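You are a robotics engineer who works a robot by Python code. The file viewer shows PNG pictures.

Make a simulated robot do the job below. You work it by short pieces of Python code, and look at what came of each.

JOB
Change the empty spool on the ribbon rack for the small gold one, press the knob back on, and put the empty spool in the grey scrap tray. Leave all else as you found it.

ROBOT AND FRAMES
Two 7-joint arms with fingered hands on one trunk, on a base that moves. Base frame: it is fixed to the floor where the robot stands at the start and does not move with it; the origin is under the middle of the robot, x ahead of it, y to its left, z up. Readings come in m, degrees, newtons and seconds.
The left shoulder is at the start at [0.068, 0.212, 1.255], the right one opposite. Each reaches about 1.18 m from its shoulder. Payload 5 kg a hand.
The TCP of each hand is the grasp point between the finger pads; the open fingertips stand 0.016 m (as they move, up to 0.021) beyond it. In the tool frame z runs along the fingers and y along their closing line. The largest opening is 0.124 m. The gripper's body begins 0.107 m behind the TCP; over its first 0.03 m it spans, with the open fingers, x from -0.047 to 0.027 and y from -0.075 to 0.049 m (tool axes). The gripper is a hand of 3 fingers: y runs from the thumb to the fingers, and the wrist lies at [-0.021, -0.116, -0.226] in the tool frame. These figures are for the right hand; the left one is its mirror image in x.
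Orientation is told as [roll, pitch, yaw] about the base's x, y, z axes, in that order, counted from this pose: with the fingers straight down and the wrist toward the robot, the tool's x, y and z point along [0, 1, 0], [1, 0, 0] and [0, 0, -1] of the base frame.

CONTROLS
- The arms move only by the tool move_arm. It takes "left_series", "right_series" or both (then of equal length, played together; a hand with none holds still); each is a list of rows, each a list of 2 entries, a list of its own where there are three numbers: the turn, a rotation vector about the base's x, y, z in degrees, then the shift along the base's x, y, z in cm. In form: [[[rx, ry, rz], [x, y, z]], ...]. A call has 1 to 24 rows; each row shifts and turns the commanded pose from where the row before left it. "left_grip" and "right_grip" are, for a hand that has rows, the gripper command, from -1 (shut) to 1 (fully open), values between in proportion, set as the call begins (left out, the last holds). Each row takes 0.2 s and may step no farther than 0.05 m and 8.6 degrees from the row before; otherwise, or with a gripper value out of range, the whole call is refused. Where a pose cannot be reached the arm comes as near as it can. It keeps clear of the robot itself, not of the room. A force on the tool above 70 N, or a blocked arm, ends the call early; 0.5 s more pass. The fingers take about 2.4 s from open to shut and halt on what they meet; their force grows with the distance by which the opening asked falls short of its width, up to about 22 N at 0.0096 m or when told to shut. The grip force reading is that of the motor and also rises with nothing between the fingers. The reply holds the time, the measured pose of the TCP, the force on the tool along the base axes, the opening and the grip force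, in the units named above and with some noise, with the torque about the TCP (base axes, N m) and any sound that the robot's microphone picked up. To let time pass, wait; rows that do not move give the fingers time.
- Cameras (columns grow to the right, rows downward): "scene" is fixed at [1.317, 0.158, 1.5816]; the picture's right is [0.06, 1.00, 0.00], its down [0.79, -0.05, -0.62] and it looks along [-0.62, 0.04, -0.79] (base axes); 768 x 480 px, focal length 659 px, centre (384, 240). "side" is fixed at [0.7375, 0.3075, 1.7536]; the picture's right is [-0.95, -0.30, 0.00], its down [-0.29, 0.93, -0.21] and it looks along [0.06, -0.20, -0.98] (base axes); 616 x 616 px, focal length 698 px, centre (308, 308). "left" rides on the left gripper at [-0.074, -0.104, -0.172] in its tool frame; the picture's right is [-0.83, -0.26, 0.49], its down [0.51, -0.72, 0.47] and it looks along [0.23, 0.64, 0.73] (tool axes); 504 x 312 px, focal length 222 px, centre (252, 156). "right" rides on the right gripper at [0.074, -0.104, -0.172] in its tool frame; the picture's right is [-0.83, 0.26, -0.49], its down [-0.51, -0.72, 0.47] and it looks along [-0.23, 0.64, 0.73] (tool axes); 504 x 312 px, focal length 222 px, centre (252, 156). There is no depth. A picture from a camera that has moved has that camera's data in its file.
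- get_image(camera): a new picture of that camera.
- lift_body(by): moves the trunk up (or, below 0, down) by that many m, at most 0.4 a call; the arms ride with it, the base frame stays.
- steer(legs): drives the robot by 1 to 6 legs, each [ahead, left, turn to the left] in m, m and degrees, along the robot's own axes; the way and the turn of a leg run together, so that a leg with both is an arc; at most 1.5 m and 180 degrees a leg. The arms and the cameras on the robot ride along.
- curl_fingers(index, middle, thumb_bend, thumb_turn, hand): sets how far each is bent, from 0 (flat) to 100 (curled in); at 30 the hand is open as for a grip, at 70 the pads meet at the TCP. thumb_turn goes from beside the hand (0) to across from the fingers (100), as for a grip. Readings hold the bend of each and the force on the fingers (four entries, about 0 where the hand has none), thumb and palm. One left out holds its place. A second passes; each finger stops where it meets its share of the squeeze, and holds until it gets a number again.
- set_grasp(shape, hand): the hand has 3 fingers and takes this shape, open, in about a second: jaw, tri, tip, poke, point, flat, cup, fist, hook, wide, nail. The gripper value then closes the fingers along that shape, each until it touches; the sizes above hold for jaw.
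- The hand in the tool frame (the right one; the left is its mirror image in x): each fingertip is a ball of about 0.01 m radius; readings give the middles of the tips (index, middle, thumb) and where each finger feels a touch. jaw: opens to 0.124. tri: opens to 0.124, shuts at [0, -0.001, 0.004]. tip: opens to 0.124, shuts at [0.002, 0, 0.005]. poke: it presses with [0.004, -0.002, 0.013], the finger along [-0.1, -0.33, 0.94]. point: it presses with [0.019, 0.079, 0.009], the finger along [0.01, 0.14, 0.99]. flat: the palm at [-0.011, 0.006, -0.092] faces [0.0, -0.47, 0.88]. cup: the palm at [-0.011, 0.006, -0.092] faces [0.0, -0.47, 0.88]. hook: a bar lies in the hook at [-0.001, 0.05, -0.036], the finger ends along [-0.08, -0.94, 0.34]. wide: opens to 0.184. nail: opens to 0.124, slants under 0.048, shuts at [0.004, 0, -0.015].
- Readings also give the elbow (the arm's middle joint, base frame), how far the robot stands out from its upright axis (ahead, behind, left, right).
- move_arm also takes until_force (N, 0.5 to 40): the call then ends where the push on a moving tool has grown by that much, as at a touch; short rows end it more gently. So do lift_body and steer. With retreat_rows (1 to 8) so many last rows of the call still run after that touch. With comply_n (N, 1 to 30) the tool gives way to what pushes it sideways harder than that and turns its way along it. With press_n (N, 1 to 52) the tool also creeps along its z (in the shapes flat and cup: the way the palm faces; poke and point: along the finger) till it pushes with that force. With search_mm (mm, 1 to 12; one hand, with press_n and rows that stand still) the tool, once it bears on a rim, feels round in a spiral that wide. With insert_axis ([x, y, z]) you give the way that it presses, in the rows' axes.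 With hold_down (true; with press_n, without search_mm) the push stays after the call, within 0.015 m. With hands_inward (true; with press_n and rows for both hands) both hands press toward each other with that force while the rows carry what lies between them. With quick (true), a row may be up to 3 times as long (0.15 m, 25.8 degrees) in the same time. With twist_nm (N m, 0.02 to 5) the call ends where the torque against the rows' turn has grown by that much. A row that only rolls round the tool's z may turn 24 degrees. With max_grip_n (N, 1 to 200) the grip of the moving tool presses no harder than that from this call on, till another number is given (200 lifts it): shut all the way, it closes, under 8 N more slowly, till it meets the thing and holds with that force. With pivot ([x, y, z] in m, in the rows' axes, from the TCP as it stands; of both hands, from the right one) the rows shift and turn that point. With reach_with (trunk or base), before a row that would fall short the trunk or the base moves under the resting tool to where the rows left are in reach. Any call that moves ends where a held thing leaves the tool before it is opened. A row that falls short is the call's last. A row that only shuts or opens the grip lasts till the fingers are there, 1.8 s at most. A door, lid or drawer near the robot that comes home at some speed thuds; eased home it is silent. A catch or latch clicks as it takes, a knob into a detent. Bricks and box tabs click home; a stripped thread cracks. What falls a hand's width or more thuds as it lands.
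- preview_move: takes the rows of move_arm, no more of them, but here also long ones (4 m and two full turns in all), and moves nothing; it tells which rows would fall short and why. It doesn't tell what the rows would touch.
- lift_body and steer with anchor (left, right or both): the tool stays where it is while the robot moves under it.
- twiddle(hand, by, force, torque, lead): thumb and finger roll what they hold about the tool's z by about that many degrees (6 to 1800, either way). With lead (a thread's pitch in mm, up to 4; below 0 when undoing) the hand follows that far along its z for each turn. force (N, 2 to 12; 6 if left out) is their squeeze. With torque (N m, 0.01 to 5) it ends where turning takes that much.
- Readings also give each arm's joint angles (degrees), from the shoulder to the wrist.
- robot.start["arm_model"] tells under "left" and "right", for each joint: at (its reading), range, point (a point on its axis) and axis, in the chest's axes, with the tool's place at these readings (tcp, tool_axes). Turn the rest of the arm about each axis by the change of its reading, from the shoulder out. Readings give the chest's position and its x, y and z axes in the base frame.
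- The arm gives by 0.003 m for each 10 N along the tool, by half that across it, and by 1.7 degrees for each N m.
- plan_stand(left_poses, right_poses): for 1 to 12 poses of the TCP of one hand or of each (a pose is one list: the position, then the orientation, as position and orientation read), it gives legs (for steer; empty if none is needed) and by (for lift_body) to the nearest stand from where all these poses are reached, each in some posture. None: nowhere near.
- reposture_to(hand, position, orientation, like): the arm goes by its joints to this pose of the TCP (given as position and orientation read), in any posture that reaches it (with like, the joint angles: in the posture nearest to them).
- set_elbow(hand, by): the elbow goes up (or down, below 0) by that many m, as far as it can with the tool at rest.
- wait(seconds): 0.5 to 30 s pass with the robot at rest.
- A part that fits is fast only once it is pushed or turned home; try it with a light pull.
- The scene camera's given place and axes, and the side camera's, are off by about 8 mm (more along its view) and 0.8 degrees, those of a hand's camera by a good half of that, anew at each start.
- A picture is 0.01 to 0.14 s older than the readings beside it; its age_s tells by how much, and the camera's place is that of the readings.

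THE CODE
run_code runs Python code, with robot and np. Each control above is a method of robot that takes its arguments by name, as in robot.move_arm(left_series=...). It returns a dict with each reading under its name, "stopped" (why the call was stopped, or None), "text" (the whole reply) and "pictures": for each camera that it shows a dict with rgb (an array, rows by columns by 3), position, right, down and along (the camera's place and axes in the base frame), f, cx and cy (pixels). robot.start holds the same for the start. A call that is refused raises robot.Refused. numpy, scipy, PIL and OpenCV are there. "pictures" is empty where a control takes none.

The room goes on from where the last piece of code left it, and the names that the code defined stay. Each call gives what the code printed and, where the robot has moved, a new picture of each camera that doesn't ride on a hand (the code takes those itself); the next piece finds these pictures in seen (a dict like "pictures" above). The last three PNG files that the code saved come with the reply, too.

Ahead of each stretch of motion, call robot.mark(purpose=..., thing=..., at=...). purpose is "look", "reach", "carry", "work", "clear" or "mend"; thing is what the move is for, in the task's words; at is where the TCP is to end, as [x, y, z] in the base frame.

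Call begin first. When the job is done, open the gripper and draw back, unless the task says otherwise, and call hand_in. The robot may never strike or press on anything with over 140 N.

Request:
begin()

```text
The code runs in /workdir/runs/start0.
time: 0.0
left_position: [0.5755, 0.287, 1.031]
left_orientation: [-0.1, 0.1, 0.0]
left_wrist_force: [0.2, 0.9, 0.1]
left_moment: [0.01, 0.02, 0.01]
left_opening: 0.1239
left_grasp_force: 0.0
left_shape: jaw
left_bend: [30.0, 30.0, 30.0, 97.0]
left_finger forces: [0.1, 0.0, 0.0, 0.1, 0.0, 0.0]
left_fingertips: [[-0.0091, 0.0715, 0.0044], [0.0162, 0.0706, 0.0044], [0.0004, -0.0716, 0.0018]]
left_joint angles: [50.5, 49.9, -9.6, 137.4, 46.1, -103.6, 40.9]
left_elbow: [0.2308, 0.5763, 0.985]
right_position: [0.6758, -0.1547, 1.0503]
right_orientation: [0.0, 0.0, 0.1]
right_wrist_force: [0.1, -0.5, -0.1]
right_moment: [0.0, -0.02, -0.01]
right_opening: 0.1237
right_grasp_force: 0.1
right_shape: jaw
right_bend: [30.0, 30.0, 30.0, 97.0]
right_finger forces: [0.0, 0.1, 0.0, 0.1, 0.0, 0.0]
right_fingertips: [[0.0095, 0.0711, 0.0038], [-0.0159, 0.0724, 0.0045], [-0.0001, -0.0722, 0.0021]]
right_joint angles: [68.5, 29.8, -26.7, 124.4, 31.7, -112.2, 40.6]
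right_elbow: [0.3788, -0.4356, 0.9651]
trunk travel left (down, up): [-0.448, 0.115]
robot x, y, heading: [-0.0003, 0.001, -0.1]
stands out: [0.772, 0.26, 0.67, 0.525]
chest position: [0.0504, 0.0004, 1.264]
chest axes: [[0.8998, 0.0, -0.4362], [0.0, 1.0, 0.0], [0.4362, 0.0, 0.8998]]
at 0 s; pictures: scene, side
```

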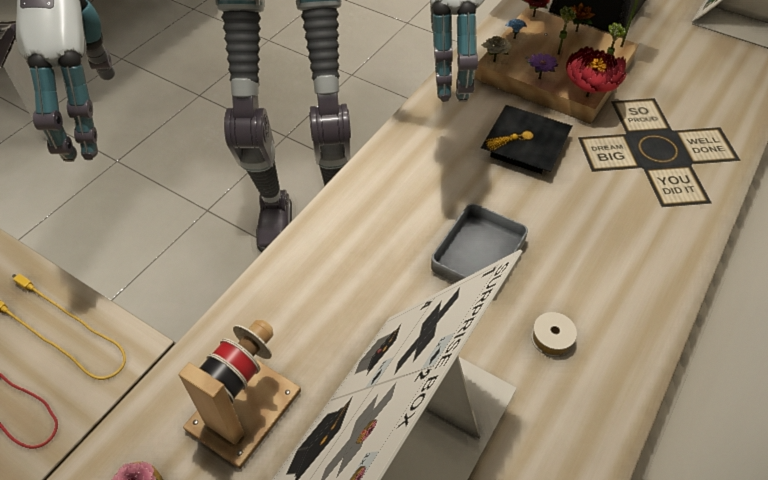

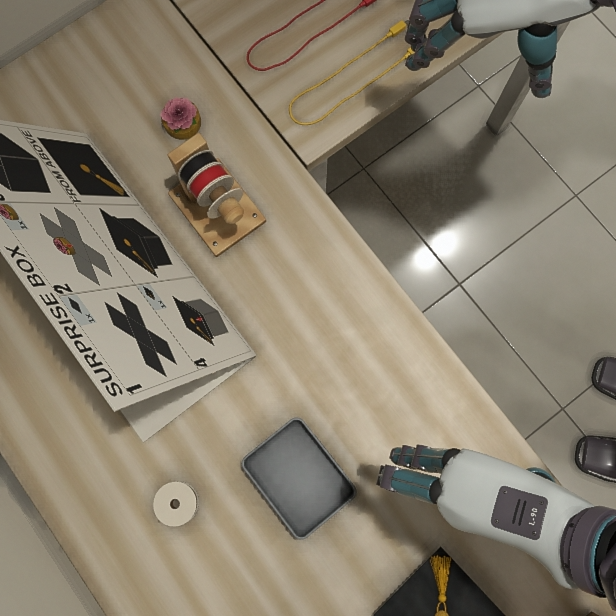

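```python
from PIL import Image
import cv2, json
print(robot.start.keys())
print(json.dumps(robot.start['arm_model'],default=lambda x: np.asarray(x).tolist()))
P={}
for c in ['scene','side','left','right']:
    r=robot.get_image(camera=c)
    P[c]=r['pictures'][c]
    print(c,{k:(v if k!='rgb' else v.shape) for k,v in P[c].items()})
def crop(img,x0,y0,x1,y1,s,name):
    im=Image.fromarray(img[y0:y1,x0:x1]).resize(((x1-x0)*s,(y1-y0)*s),Image.BICUBIC)
    im.save(name); return im
crop(P['scene']['rgb'],160,300,320,480,6,'a.png')
crop(P['side']['rgb'],150,120,290,270,7,'b.png')
Image.fromarray(np.vstack([P['left']['rgb'],P['right']['rgb']])).resize((1008,1248),Image.BICUBIC).save('c.png')
```

```text
dict_keys(['stopped', 'text', 'time', 'left_position', 'left_orientation', 'left_wrist_force', 'left_moment', 'left_opening', 'left_grasp_force', 'left_shape', 'left_bend', 'left_finger forces', 'left_fingertips', 'left_joint angles', 'left_elbow', 'right_position', 'right_orientation', 'right_wrist_force', 'right_moment', 'right_opening', 'right_grasp_force', 'right_shape', 'right_bend', 'right_finger forces', 'right_fingertips', 'right_joint angles', 'right_elbow', 'trunk travel left (down, up)', 'robot x, y, heading', 'stands out', 'chest position', 'chest axes', 'pictures', 'arm_model'])
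{"left": {"at": [50.48, 49.88, -9.65, 137.39, 46.12, -103.62, 40.89], "range": [[-66.0, 170.0], [-23.0, 147.0], [-147.0, 147.0], [2.0, 144.0], [-164.0, 164.0], [-115.0, 115.0], [-172.0, 172.0]], "point": [[0.02, 0.1279, 0.0], [0.02, 0.2117, 0.0], [0.0913, 0.3215, -0.0589], [0.2838, 0.5737, -0.1718], [0.3329, 0.4996, -0.0562], [0.3707, 0.3086, 0.1724], [0.4197, 0.3086, 0.1473]], "axis": [[0.0, -1.0, 0.0], [0.6364, 0.0, 0.7714], [-0.497, -0.7647, 0.4101], [0.4749, -0.6352, -0.609], [-0.1259, 0.6359, -0.7614], [-0.2986, -0.7562, -0.5822], [-0.8898, 0.0, 0.4564]], "slides": [false, false, false, false, false, false, false], "tcp": [0.5733, 0.2873, 0.02], "tool_axes": [[-0.0001, 1.0, -0.0003], [0.9, 0.0002, 0.436], [0.436, -0.0002, -0.9]]}, "right": {"at": [68.51, 29.78, -26.66, 124.4, 31.65, -112.19, 40.56], "range": [[-66.0, 170.0], [-23.0, 147.0], [-147.0, 147.0], [2.0, 144.0], [-164.0, 164.0], [-115.0, 115.0], [-172.0, 172.0]], "point": [[0.02, -0.128, 0.0], [0.02, -0.2117, 0.0], [0.1359, -0.283, -0.0456], [0.4255, -0.4354, -0.1252], [0.4582, -0.3571, -0.0066], [0.4537, -0.1763, 0.2332], [0.5027, -0.1763, 0.2081]], "axis": [[0.0, -1.0, 0.0], [-0.3664, 0.0, -0.9305], [0.8076, -0.4967, -0.318], [-0.2486, -0.7756, 0.5802], [-0.0149, 0.602, 0.7984], [0.2966, -0.7599, 0.5785], [0.8898, -0.0001, -0.4563]], "slides": [false, false, false, false, false, false, false], "tcp": [0.6563, -0.155, 0.0807], "tool_axes": [[0.0001, 1.0, 0.0001], [0.8999, -0.0001, 0.436], [0.436, 0.0, -0.8999]]}}
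scene {'position': array([1.317 , 0.158 , 1.5816]), 'right': array([0.0627, 0.998 , 0.    ]), 'down': array([ 0.7856, -0.0493, -0.6168]), 'along': array([-0.6156,  0.0386, -0.7871]), 'f': 659.4, 'cx': 384.0, 'cy': 240.0, 'age_s': 0.087, 'rgb': (480, 768, 3)}
side {'position': array([0.7375, 0.3075, 1.7536]), 'right': array([-0.9543, -0.2989,  0.    ]), 'down': array([-0.2922,  0.9329, -0.2104]), 'along': array([ 0.0629, -0.2008, -0.9776]), 'f': 697.7, 'cx': 308.0, 'cy': 308.0, 'age_s': 0.048, 'rgb': (616, 616, 3)}
left {'position': array([0.4695, 0.2142, 1.2028]), 'right': array([-0.264 , -0.8299, -0.4915]), 'down': array([-0.7212,  0.5082, -0.4707]), 'along': array([ 0.6405,  0.2302, -0.7327]), 'f': 222.1, 'cx': 252.0, 'cy': 156.0, 'age_s': 0.022, 'rgb': (312, 504, 3)}
right {'position': array([ 0.5714, -0.0812,  1.2222]), 'right': array([ 0.2622, -0.8304,  0.4917]), 'down': array([-0.722 , -0.5068, -0.4708]), 'along': array([ 0.6402, -0.2316, -0.7325]), 'f': 222.1, 'cx': 252.0, 'cy': 156.0, 'age_s': 0.045, 'rgb': (312, 504, 3)}
at 0 s; pictures: a.png, b.png, c.png
```

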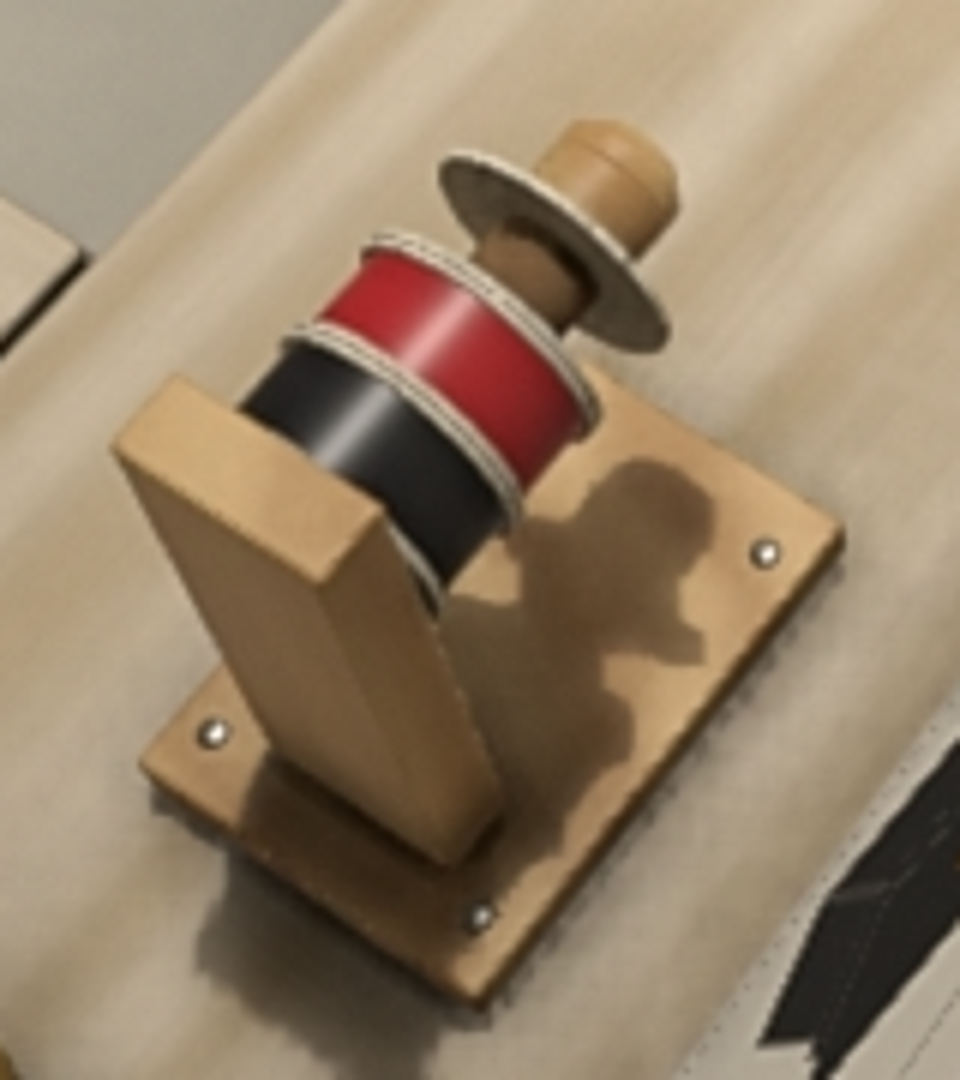

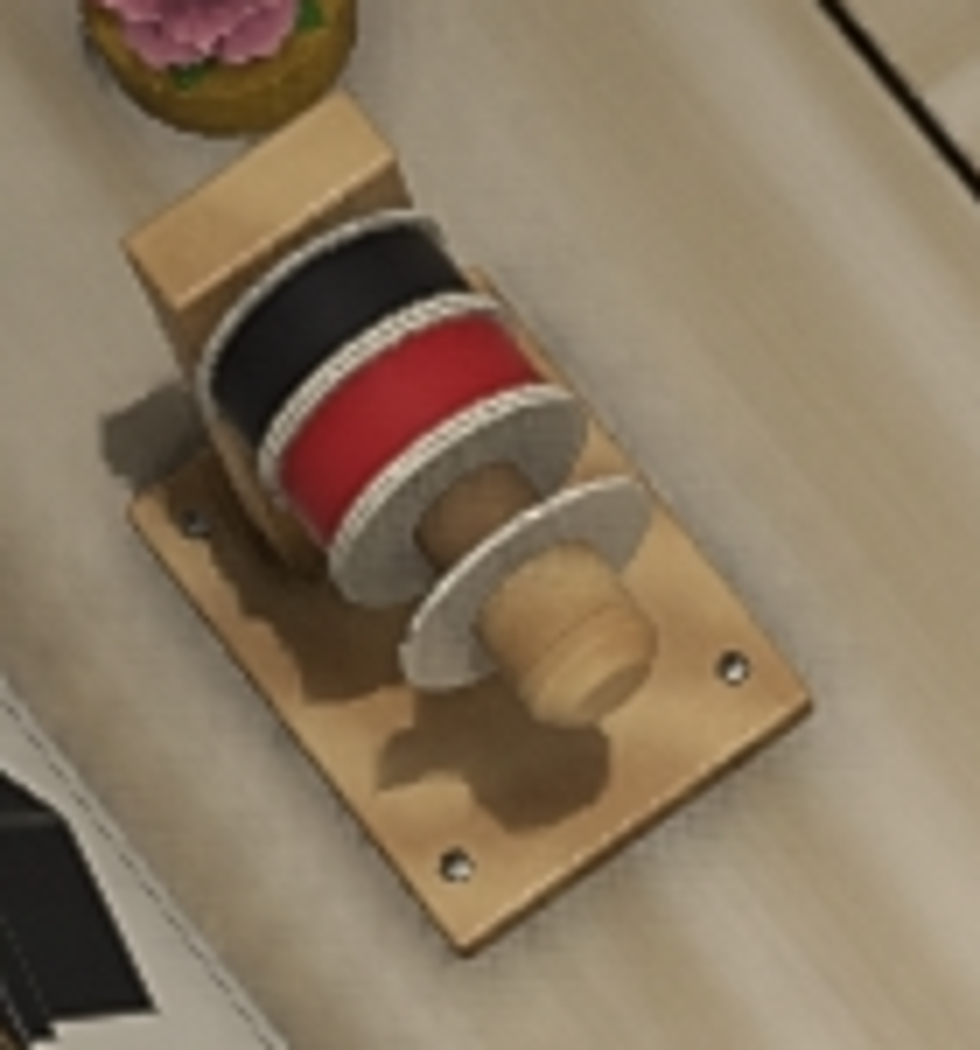

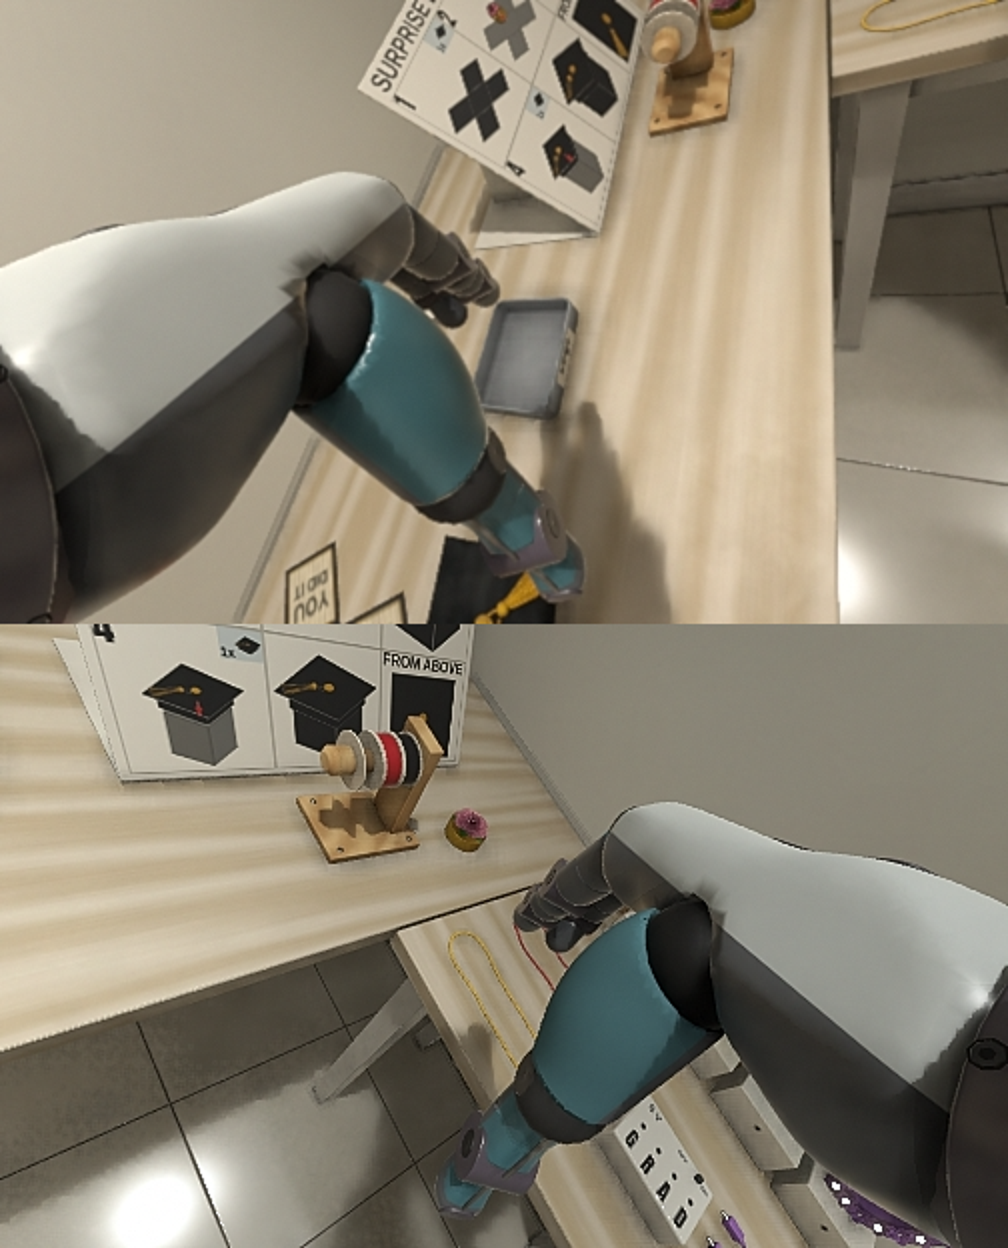

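```python
def avg(c,n=8):
    ims=[];
    for i in range(n):
        p=robot.get_image(camera=c)['pictures'][c]; ims.append(p['rgb'].astype(float))
    p=dict(p); p['rgb']=np.clip(np.mean(ims,0),0,255).astype(np.uint8); return p
P={c:avg(c) for c in ['scene','side','left','right']}
P0=dict(P)
Image.fromarray(P['scene']['rgb']).resize((1536,960),Image.BICUBIC).save('a.png')
Image.fromarray(P['side']['rgb']).resize((1232,1232),Image.BICUBIC).save('b.png')
a=Image.fromarray(P['scene']['rgb'][295:375,515:595]).resize((800,800),Image.BICUBIC)
b=Image.fromarray(P['side']['rgb'][465:545,135:215]).resize((800,800),Image.BICUBIC)
Image.fromarray(np.hstack([np.array(a),np.array(b)])).save('c.png')
```

```text
at 0 s; pictures: a.png, b.png, c.png
```

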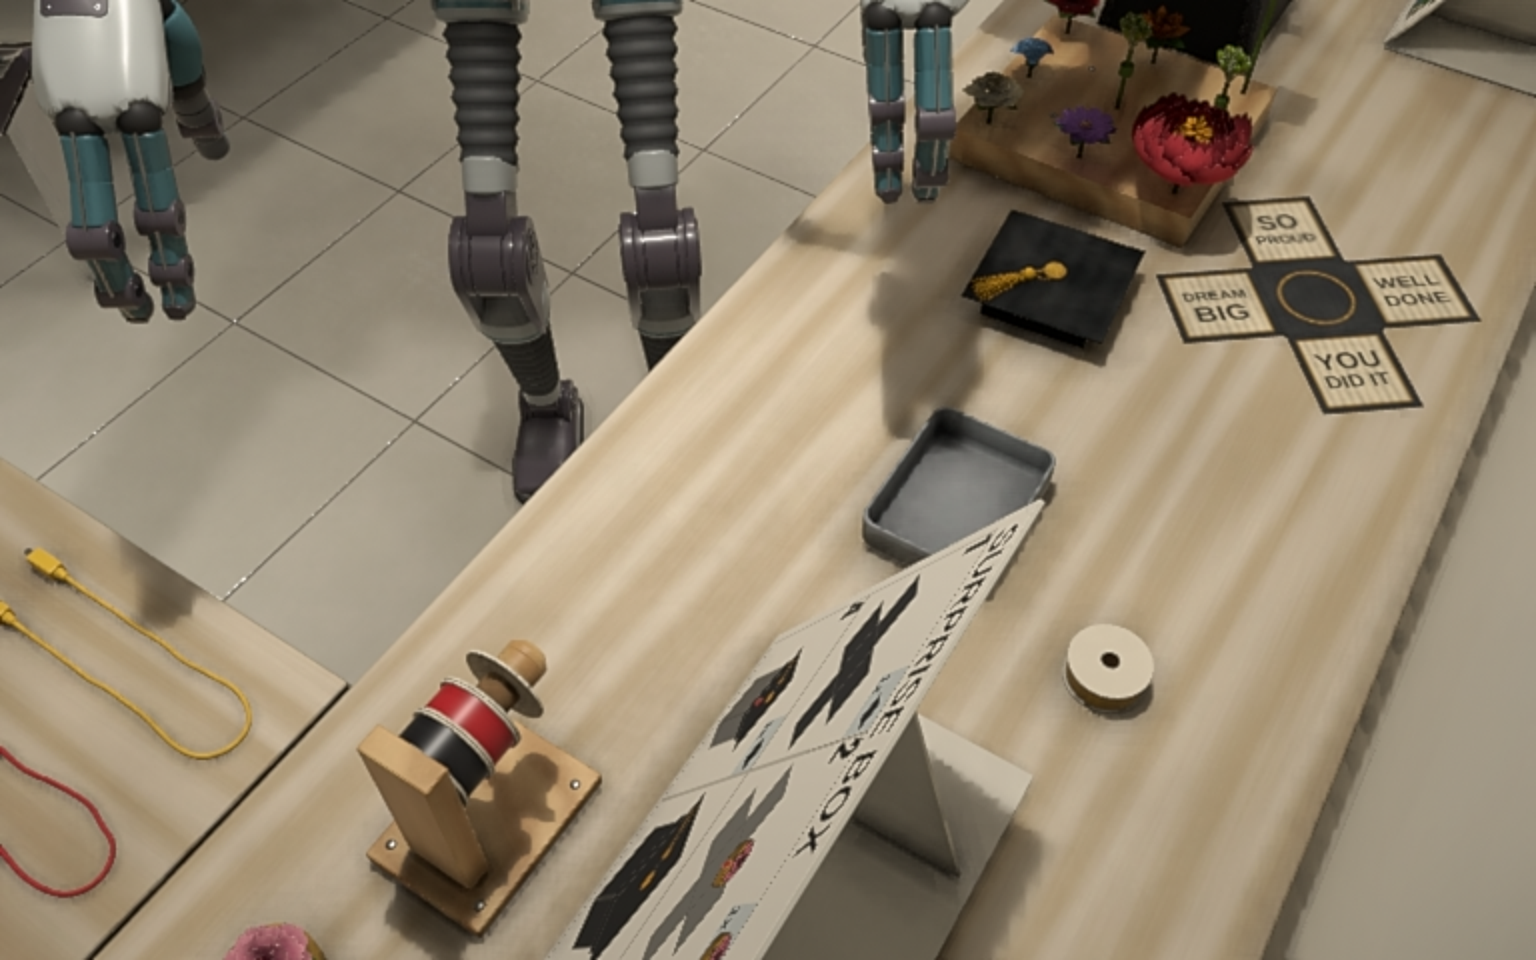

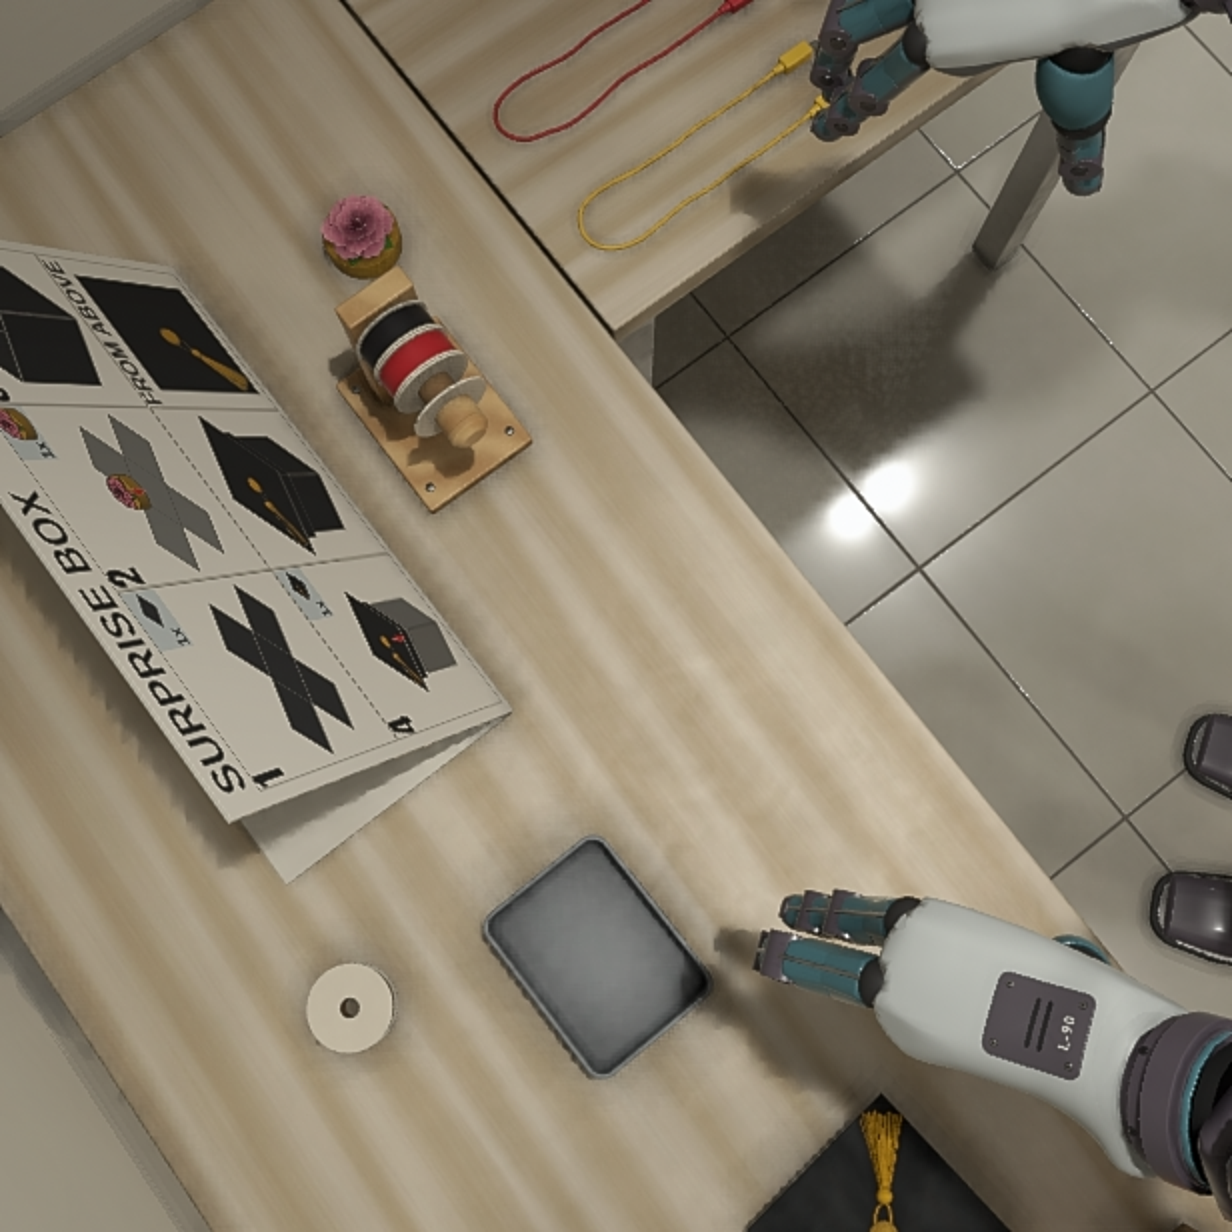

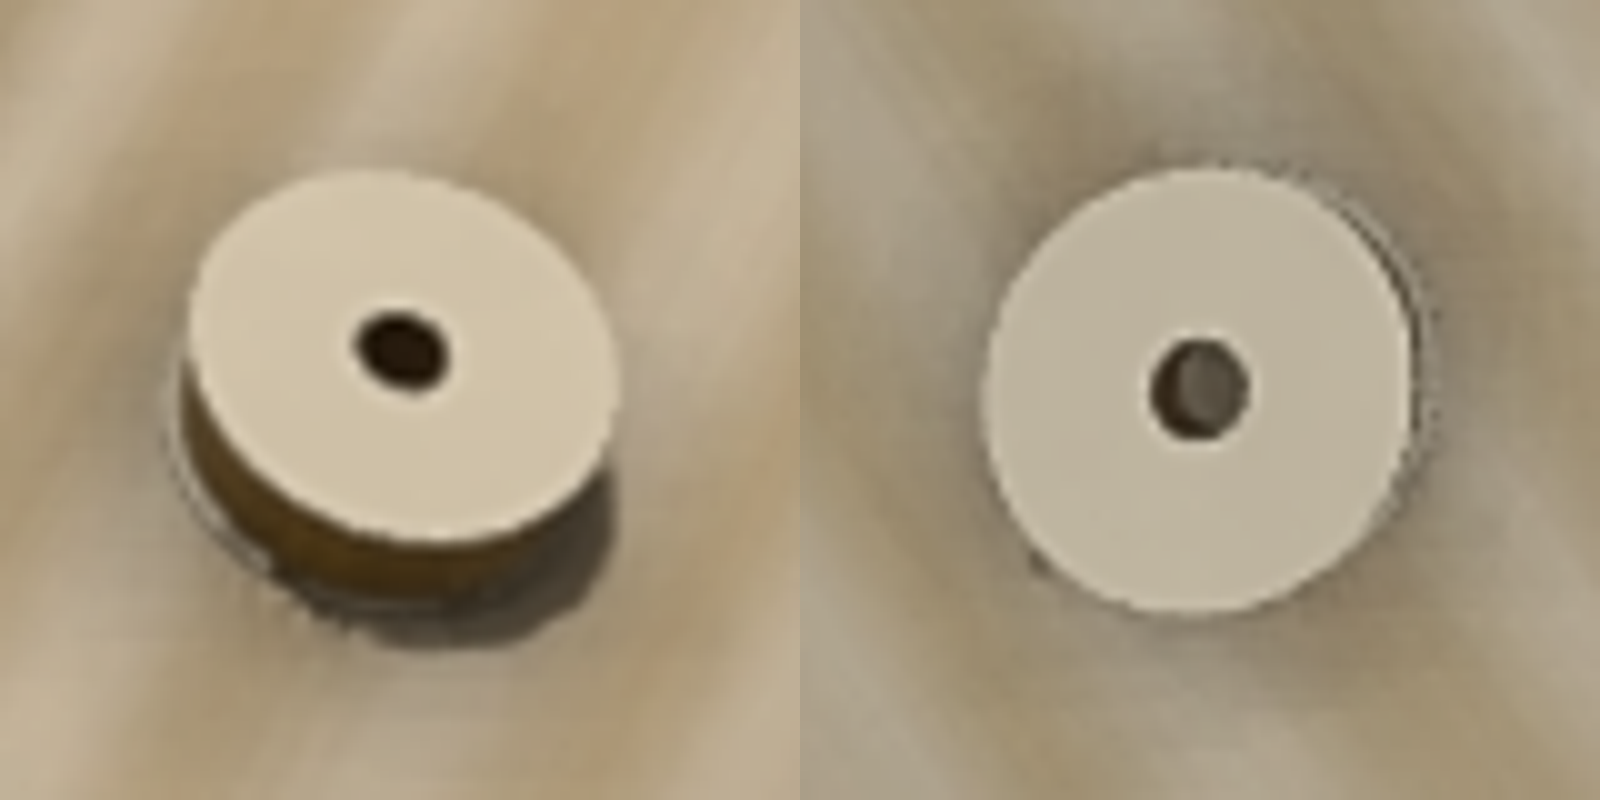

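```python
def ray(p,u,v):
    d=np.array(p['along'])+np.array(p['right'])*(u-p['cx'])/p['f']+np.array(p['down'])*(v-p['cy'])/p['f']
    return np.array(p['position']),d/np.linalg.norm(d)
def proj(p,X):
    d=np.asarray(X,float)-np.array(p['position'])
    z=d@np.array(p['along'])
    return np.stack([p['cx']+p['f']*(d@np.array(p['right']))/z,p['cy']+p['f']*(d@np.array(p['down']))/z],-1)
def tri(obs):
    A=np.zeros((3,3));b=np.zeros(3)
    for p,u,v in obs:
        o,d=ray(p,u,v);M=np.eye(3)-np.outer(d,d);A+=M;b+=M@o
    X=np.linalg.solve(A,b)
    return X,[np.round(proj(p,X)-[u,v],1) for p,u,v in obs]
def onz(p,u,v,z):
    o,d=ray(p,u,v);return o+d*(z-o[2])/d[2]
S,D=P['scene'],P['side']
sa=lambda x,y:(S,160+x/6,300+y/6)
sb=lambda x,y:(D,150+x/7,120+y/7)
np.set_printoptions(precision=4,suppress=True)
for n,o in dict(screw1=[sa(481,916),sb(195,520)],screw2=[sa(765,553),sb(457,865)],c1=[sa(478,998),sb(130,510)],c2=[sa(843,528),sb(463,948)],
  post1=[sa(322,587),sb(122,242)],post2=[sa(380,508),sb(178,313)],post3=[sa(112,445),sb(342,88)],post4=[sa(175,375),sb(398,158)],
  spool=[(S,515+40.3,295+35.2),(D,135+39.9,465+38.9)],signtop=[(S,1043/2,500/2),(D,228/2,823/2)]).items():
    print(n,tri(o))
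Image.fromarray(P['left']['rgb']).resize((1512,936),Image.BICUBIC).save('a.png')
Image.fromarray(P['right']['rgb']).resize((1512,936),Image.BICUBIC).save('b.png')
a=Image.fromarray(P['left']['rgb'][0:80,300:380]).resize((800,800),Image.BICUBIC)
b=Image.fromarray(P['right']['rgb'][42:122,145:225]).resize((800,800),Image.BICUBIC)
Image.fromarray(np.hstack([np.array(a),np.array(b)])).save('c.png')
```

```text
screw1 (array([1.0248, 0.0087, 0.8135]), [array([2.2, 0.4]), array([ 0.8, -1.7])])
screw2 (array([0.9502, 0.062 , 0.8115]), [array([1.9, 0.4]), array([ 0.8, -1.6])])
c1 (array([1.0396, 0.0089, 0.8091]), [array([2.5, 0.5]), array([ 0.9, -1.9])])
c2 (array([0.9441, 0.0776, 0.8086]), [array([1.7, 0.3]), array([ 0.7, -1.4])])
post1 (array([1.0151, 0.0036, 0.9438]), [array([3. , 0.6]), array([ 1. , -2.3])])
post2 (array([1.001 , 0.0128, 0.9438]), [array([3.5, 0.7]), array([ 1.2, -2.7])])
post3 (array([ 0.9869, -0.0353,  0.946 ]), [array([3. , 0.6]), array([ 0.9, -2.4])])
post4 (array([ 0.9733, -0.0261,  0.9448]), [array([3. , 0.6]), array([ 1. , -2.5])])
spool (array([0.8848, 0.4141, 0.8157]), [array([0.2, 0. ]), array([ 0.1, -0.2])])
signtop (array([0.9322, 0.3201, 1.0623]), [array([1.7, 0.2]), array([ 1.1, -1.5])])
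at 0 s; pictures: a.png, b.png, c.png
```

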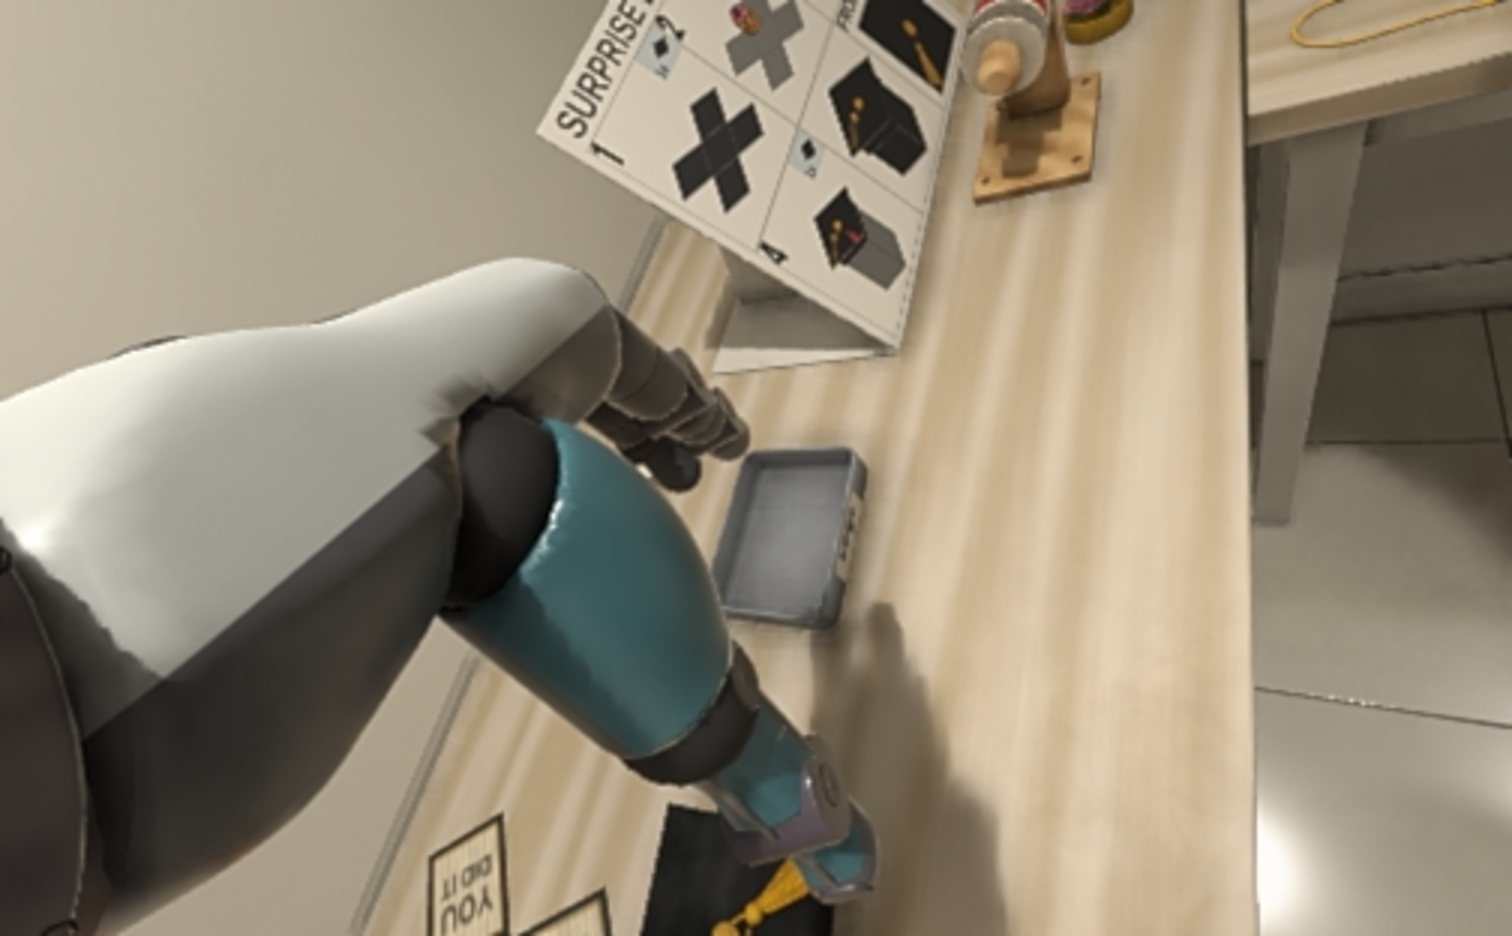

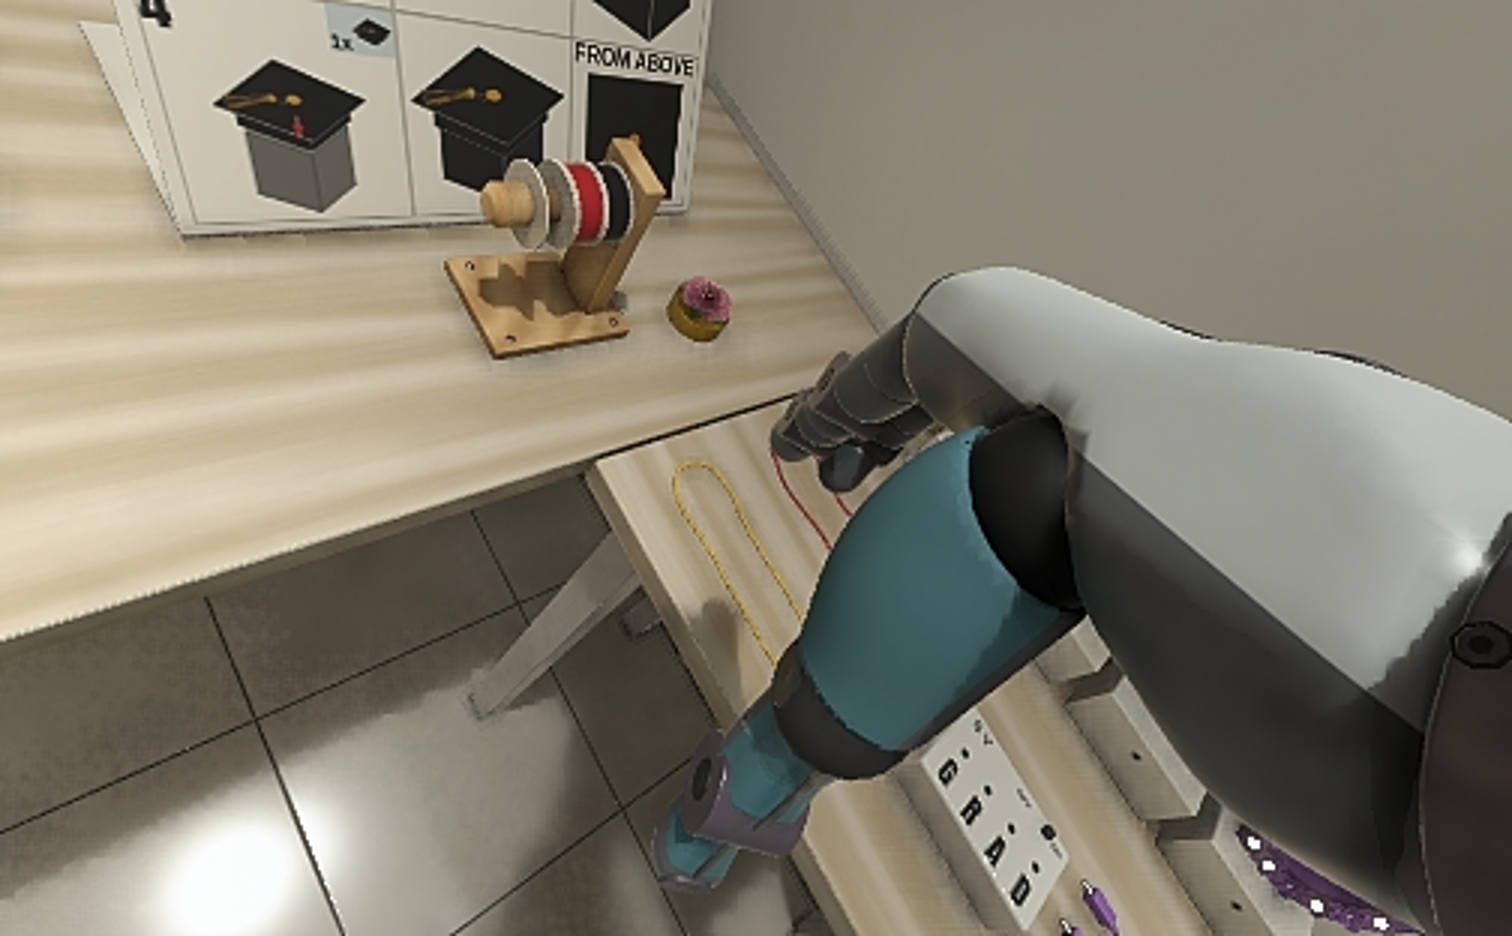

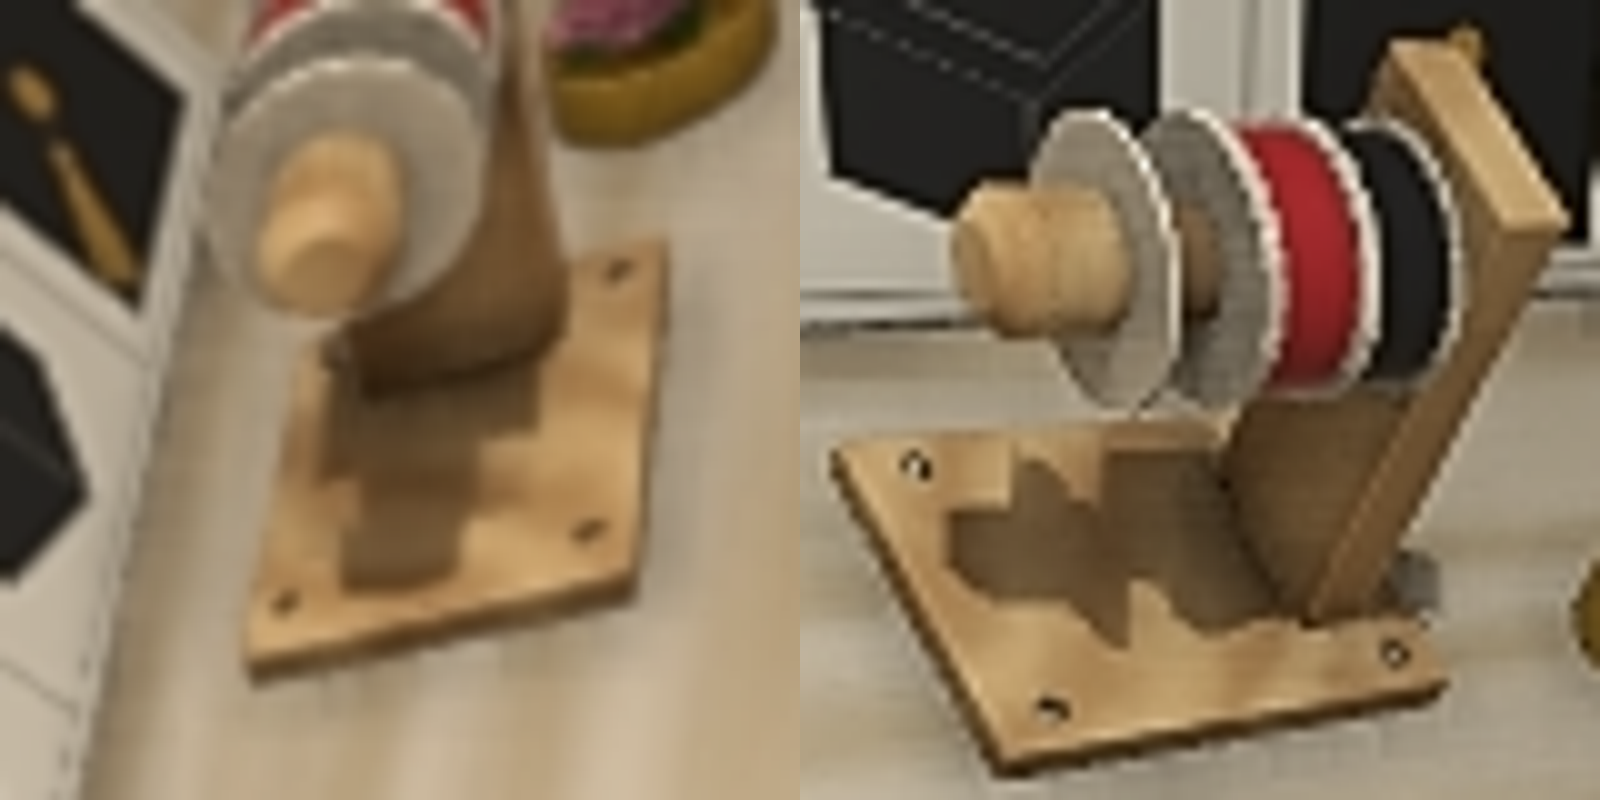

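```python
from scipy.optimize import least_squares
from scipy.spatial.transform import Rotation as Rot
R0=np.array([[0,1,0],[1,0,0],[0,0,-1]],float).T
def Rof(o): return Rot.from_euler('xyz',o,degrees=True).as_matrix()@R0
def Oof(R): return Rot.from_matrix(R@R0.T).as_euler('xyz',degrees=True)
IM={'S0':('scene',P0['scene']),'D0':('side',P0['side']),'L0':('left',P0['left']),'R0':('right',P0['right'])}
def corr(p,c):
    B=np.array([p['right'],p['down'],p['along']]).T
    B2=B@Rot.from_rotvec(c[3:6]).as_matrix()
    q=dict(p);q['position']=np.array(p['position'])+B@c[:3];q['right'],q['down'],q['along']=B2.T
    return q
sa=lambda x,y:('S0',160+x/6,300+y/6,0.5)
sb=lambda x,y:('D0',150+x/7,120+y/7,0.5)
la=lambda x,y:('L0',300+x/10,y/10,0.5)
ra=lambda x,y:('R0',145+(x-800)/10,42+y/10,0.5)
s2=lambda x,y:('S0',x/2,y/2,0.8)
d2=lambda x,y:('D0',x/2,y/2,0.8)
l3=lambda x,y:('L0',x/3,y/3,0.8)
r3=lambda x,y:('R0',x/3,y/3,0.8)
OBS=dict(sA=[sa(481,916),sb(195,520)],sB=[sa(765,553),sb(457,865),la(285,602),ra(916,465)],
 sC=[sb(733,668),la(590,530),ra(1052,711)],sD=[sa(213,733),la(620,268),ra(1395,652)],
 cA=[sa(478,998),sb(130,510)],cB=[sa(843,528),sb(463,948),la(248,665),ra(832,450)],cC=[sb(812,702),la(635,580),ra(998,762)],cD=[sa(140,765),la(667,238),ra(1447,683)],
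 p1=[sa(322,587),sb(122,242)],p2=[sa(380,508),sb(178,313),ra(1392,45)],p3=[sa(112,445),sb(342,88),ra(1568,220)],p4=[sa(175,375),sb(398,158),ra(1505,225)],
 spool=[('S0',555.3,330.2,.3),('D0',174.9,503.9,.3)],signtop=[s2(1043,500),d2(228,823),l3(537,132)],
 signbot=[d2(511,713),l3(897,352),r3(183,237)],signback=[s2(1032,776),d2(287,883),l3(711,373),r3(78,22)],
 tab2=[s2(346,685),d2(617,331),r3(596,459)],cap=[s2(962,293),d2(882,1094),l3(670,804)])
KNOWN=[]
cams=['scene','side','left','right']
SIG={'scene':[.006,.006,.012]+[np.radians(.6)]*3,'side':[.006,.006,.012]+[np.radians(.6)]*3,'left':[.003,.003,.005]+[np.radians(.35)]*3,'right':[.003,.003,.005]+[np.radians(.35)]*3}
CC={c:np.zeros(6) for c in cams}
def BA(extra=None,verbose=True):
    global CC,PT
    names=list(OBS)
    X0=np.array([tri([(corr(IM[i][1],CC[IM[i][0]]),u,v) for i,u,v,s in OBS[n]])[0] for n in names])
    def res(x,det=False):
        C={c:x[6*i:6*i+6] for i,c in enumerate(cams)}
        X=dict(zip(names,x[24:].reshape(-1,3)))
        Q={i:corr(p,C[c]) for i,(c,p) in IM.items()}
        r=[C[c]/SIG[c] for c in cams];out={}
        for n in names:
            for i,u,v,s in OBS[n]:
                e=proj(Q[i],X[n])-[u,v];r.append(e/s);out[n,i]=e
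        for k,(i,Xk,u,v,s) in enumerate(KNOWN):
            e=proj(Q[i],Xk)-[u,v];r.append(e/s);out['K%d'%k,i]=e
        if extra: r.append(np.array(extra(X)))
        return (C,X,out) if det else np.concatenate(r)
    sol=least_squares(res,np.concatenate([CC[c] for c in cams]+[X0.ravel()]),x_scale=0.01)
    CC,PT,out=res(sol.x,True)
    cov=np.linalg.inv(sol.jac.T@sol.jac);sd=np.sqrt(np.diag(cov))[24:].reshape(-1,3)
    if verbose:
        print('cost',sol.cost)
        for c in cams: print(c,CC[c][:3]*1000,np.degrees(CC[c][3:]))
        for n,s in zip(names,sd): print(n,PT[n],np.round(s*1000,1),{i:np.round(e,1).tolist() for (m,i),e in out.items() if m==n and np.abs(e).max()>0.8})
        for (m,i),e in out.items():
            if m[0]=='K': print(m,i,np.round(e,1))
def Q(i): return corr(IM[i][1],CC[IM[i][0]])
def ex(X):
    r=[]
    for g in (['sA','sB','sC','sD'],['cA','cB','cC','cD'],['p1','p2','p3','p4'],['signbot','signback','tab2']):
        z=np.array([X[n][2] for n in g]);r+=list((z-z.mean())/(0.0004 if g[0]!='signbot' else 0.002))
    return r
BA(ex)
for n,i,u,v in [('f1','D0',918/2,568/2),('f2','D0',728/2,338/2),('f3','D0',1153/2,390/2),('f4','D0',1126/2,817/2),('f5','D0',958/2,168/2),('r1','R0',257/3,718/3),('r2','R0',521/3,602/3),('r3','R0',624/3,808/3),('s1','S0',234/2,321/2),('s2','S0',415/2,421/2),('s3','S0',401/2,190/2)]:
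    print(n,onz(Q(i),u,v,0))
```

```text
cost 290.91880082520294
scene [-11.7214  23.6454  12.5384] [5.2929 1.4566 1.1046]
side [ -2.5967   9.4852 -10.4957] [0.1706 1.3038 2.0718]
left [ 9.7924 -1.0559 -9.361 ] [ 1.3708 -1.8224 -1.3441]
right [ -5.411   -8.0074 -18.4204] [ 1.0036 -0.8511  0.683 ]
sA [0.9861 0.0229 0.8693] [4.9 2.8 4.7] {}
sB [0.9163 0.0745 0.8693] [4.4 2.6 4.7] {}
sC [0.8773 0.022  0.8691] [4.1 2.7 4.7] {}
sD [ 0.9457 -0.0281  0.8695] [4.6 2.9 4.7] {'L0': [1.6, 0.5]}
cA [1.0001 0.0228 0.8659] [5.  2.8 4.7] {}
cB [0.9104 0.0892 0.866 ] [4.4 2.6 4.7] {'D0': [1.1, -0.0], 'L0': [-1.3, -0.3]}
cC [0.861  0.0235 0.8659] [4.  2.7 4.7] {}
cD [ 0.9495 -0.0416  0.8663] [4.7 3.  4.7] {'S0': [0.8, 0.5], 'L0': [1.9, 0.5]}
p1 [0.9823 0.0145 0.982 ] [4.6 2.7 3.8] {}
p2 [0.9689 0.0237 0.9822] [4.5 2.6 3.8] {}
p3 [ 0.9533 -0.0222  0.9825] [4.4 2.7 3.8] {}
p4 [ 0.9403 -0.013   0.9824] [4.3 2.7 3.8] {}
spool [0.8666 0.4077 0.8837] [4.3 4.  4.7] {}
signtop [0.9156 0.3198 1.0907] [4.1 3.1 3.4] {'S0': [-0.2, 1.8], 'D0': [1.6, -0.6], 'L0': [-3.8, -0.4]}
signbot [0.8254 0.2017 0.8544] [4.  2.9 4.9] {'D0': [0.3, -2.6], 'L0': [-3.6, 0.4], 'R0': [-1.2, 0.8]}
signback [0.9293 0.3472 0.8582] [4.7 3.7 4.9] {'S0': [-0.2, 0.8], 'D0': [1.7, 0.4], 'L0': [-4.2, -1.4], 'R0': [0.7, 1.0]}
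tab2 [ 0.8275 -0.0697  0.8612] [4. 3. 5.] {'R0': [-0.4, 1.2]}
cap [0.5586 0.3717 0.9413] [3.  3.9 5.1] {'S0': [2.3, -5.1], 'D0': [-2.8, 2.0], 'L0': [6.2, -0.8]}
f1 [ 0.4481 -0.2254  0.    ]
f2 [ 0.7661 -0.4712  0.    ]
f3 [ 0.1948 -0.5513  0.    ]
f4 [0.1247 0.0215 0.    ]
f5 [ 0.5182 -0.8032  0.    ]
r1 [0.743  0.1561 0.    ]
r2 [ 1.0755 -0.0869  0.    ]
r3 [ 0.8314 -0.413   0.    ]
s1 [-0.6202 -0.64    0.    ]
s2 [-0.3261 -0.2883  0.    ]
s3 [-1.0149 -0.3771  0.    ]
at 0 s; pictures: none, as the robot has not moved
```

```python
OBS.pop('cap',None)
CC={c:np.zeros(6) for c in cams}
BA(ex)
st=robot.start
def tips(r,h):
    return np.array(r[h+'_position'])+np.array(r[h+'_fingertips'])@Rof(r[h+'_orientation']).T
def view(p,box,s,pts=(),lines=(),circ=(),grid=10):
    x0,y0,x1,y1=box
    im=np.array(Image.fromarray(p['rgb']).crop(box).resize((int((x1-x0)*s),int((y1-y0)*s)),Image.BICUBIC))
    T=lambda X:((proj(p,X)-[x0,y0])*s)
    for X in pts:
        a=T(X);cv2.drawMarker(im,(int(a[0]),int(a[1])),(0,255,0),cv2.MARKER_CROSS,12,1)
    for L in lines:
        a=T(np.array(L));cv2.polylines(im,[np.round(a*16).astype(np.int32)],False,(0,255,255),1,cv2.LINE_AA,4)
    for X,r in circ:
        d=np.array(X)-p['position'];d/=np.linalg.norm(d);e1=np.cross(d,[0.1,0.2,1]);e1/=np.linalg.norm(e1);e2=np.cross(d,e1)
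        t=np.linspace(0,2*np.pi,40)[:,None];a=T(X+r*(np.cos(t)*e1+np.sin(t)*e2))
        cv2.polylines(im,[np.round(a*16).astype(np.int32)],False,(255,0,255),1,cv2.LINE_AA,4)
    return im
def save(n,*ims):
    h=max(i.shape[0] for i in ims)
    Image.fromarray(np.hstack([np.pad(i,((0,h-i.shape[0]),(0,0),(0,0))) for i in ims])).save(n)
TL,TR=tips(st,'left'),tips(st,'right')
cl=[(x,.01) for x in TL];cr=[(x,.01) for x in TR]
save('a.png',view(Q('L0'),(180,110,320,312),5,circ=cl),view(Q('R0'),(190,110,330,312),5,circ=cr))
save('b.png',view(Q('S0'),(20,50,130,180),7,circ=cr),view(Q('S0'),(410,20,500,120),8,circ=cl))
save('c.png',view(Q('D0'),(390,0,570,110),5,circ=cr),view(Q('D0'),(360,430,460,510),7,circ=cl))
```

```text
cost 11.817187943906868
scene [1.2785 5.0544 2.1956] [ 0.4261 -0.0887 -0.1791]
side [ 4.3437 -4.9319 -3.8976] [-0.1728 -0.1078  0.3805]
left [-0.4559 -0.6735  0.0463] [ 0.0598 -0.108   0.2829]
right [-1.2257  0.1121 -1.9581] [-0.04    0.1531 -0.509 ]
sA [1.0232 0.0075 0.8141] [5.6 3.1 5.8] {}
sB [0.9489 0.061  0.8139] [5.  2.9 5.8] {}
sC [0.9082 0.0048 0.8139] [4.7 3.  5.8] {}
sD [ 0.9822 -0.049   0.8141] [5.3 3.3 5.8] {}
cA [1.038  0.0077 0.8103] [5.7 3.1 5.8] {}
cB [0.9425 0.0766 0.8102] [5.  2.9 5.8] {}
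cC [0.8908 0.0061 0.8102] [4.5 2.9 5.8] {}
cD [ 0.9866 -0.0638  0.8104] [5.4 3.4 5.8] {}
p1 [1.0139 0.0017 0.9436] [5.1 2.9 4.4] {}
p2 [0.9998 0.0108 0.9436] [5.  2.8 4.4] {}
p3 [ 0.9852 -0.0378  0.9438] [4.9 3.  4.4] {}
p4 [ 0.9717 -0.0284  0.9436] [4.8 2.9 4.4] {}
spool [0.8847 0.4121 0.8209] [4.7 4.3 6.2] {}
signtop [0.9325 0.318  1.0632] [4.4 3.2 3.7] {}
signbot [0.847  0.1959 0.8023] [4.3 3.  6. ] {}
signback [0.9549 0.3501 0.8027] [5.2 3.9 6.1] {}
tab2 [ 0.8607 -0.0956  0.8008] [4.6 3.5 6.2] {'D0': [-1.1, -0.5], 'R0': [0.1, 0.9]}
at 0 s; pictures: a.png, b.png, c.png
```

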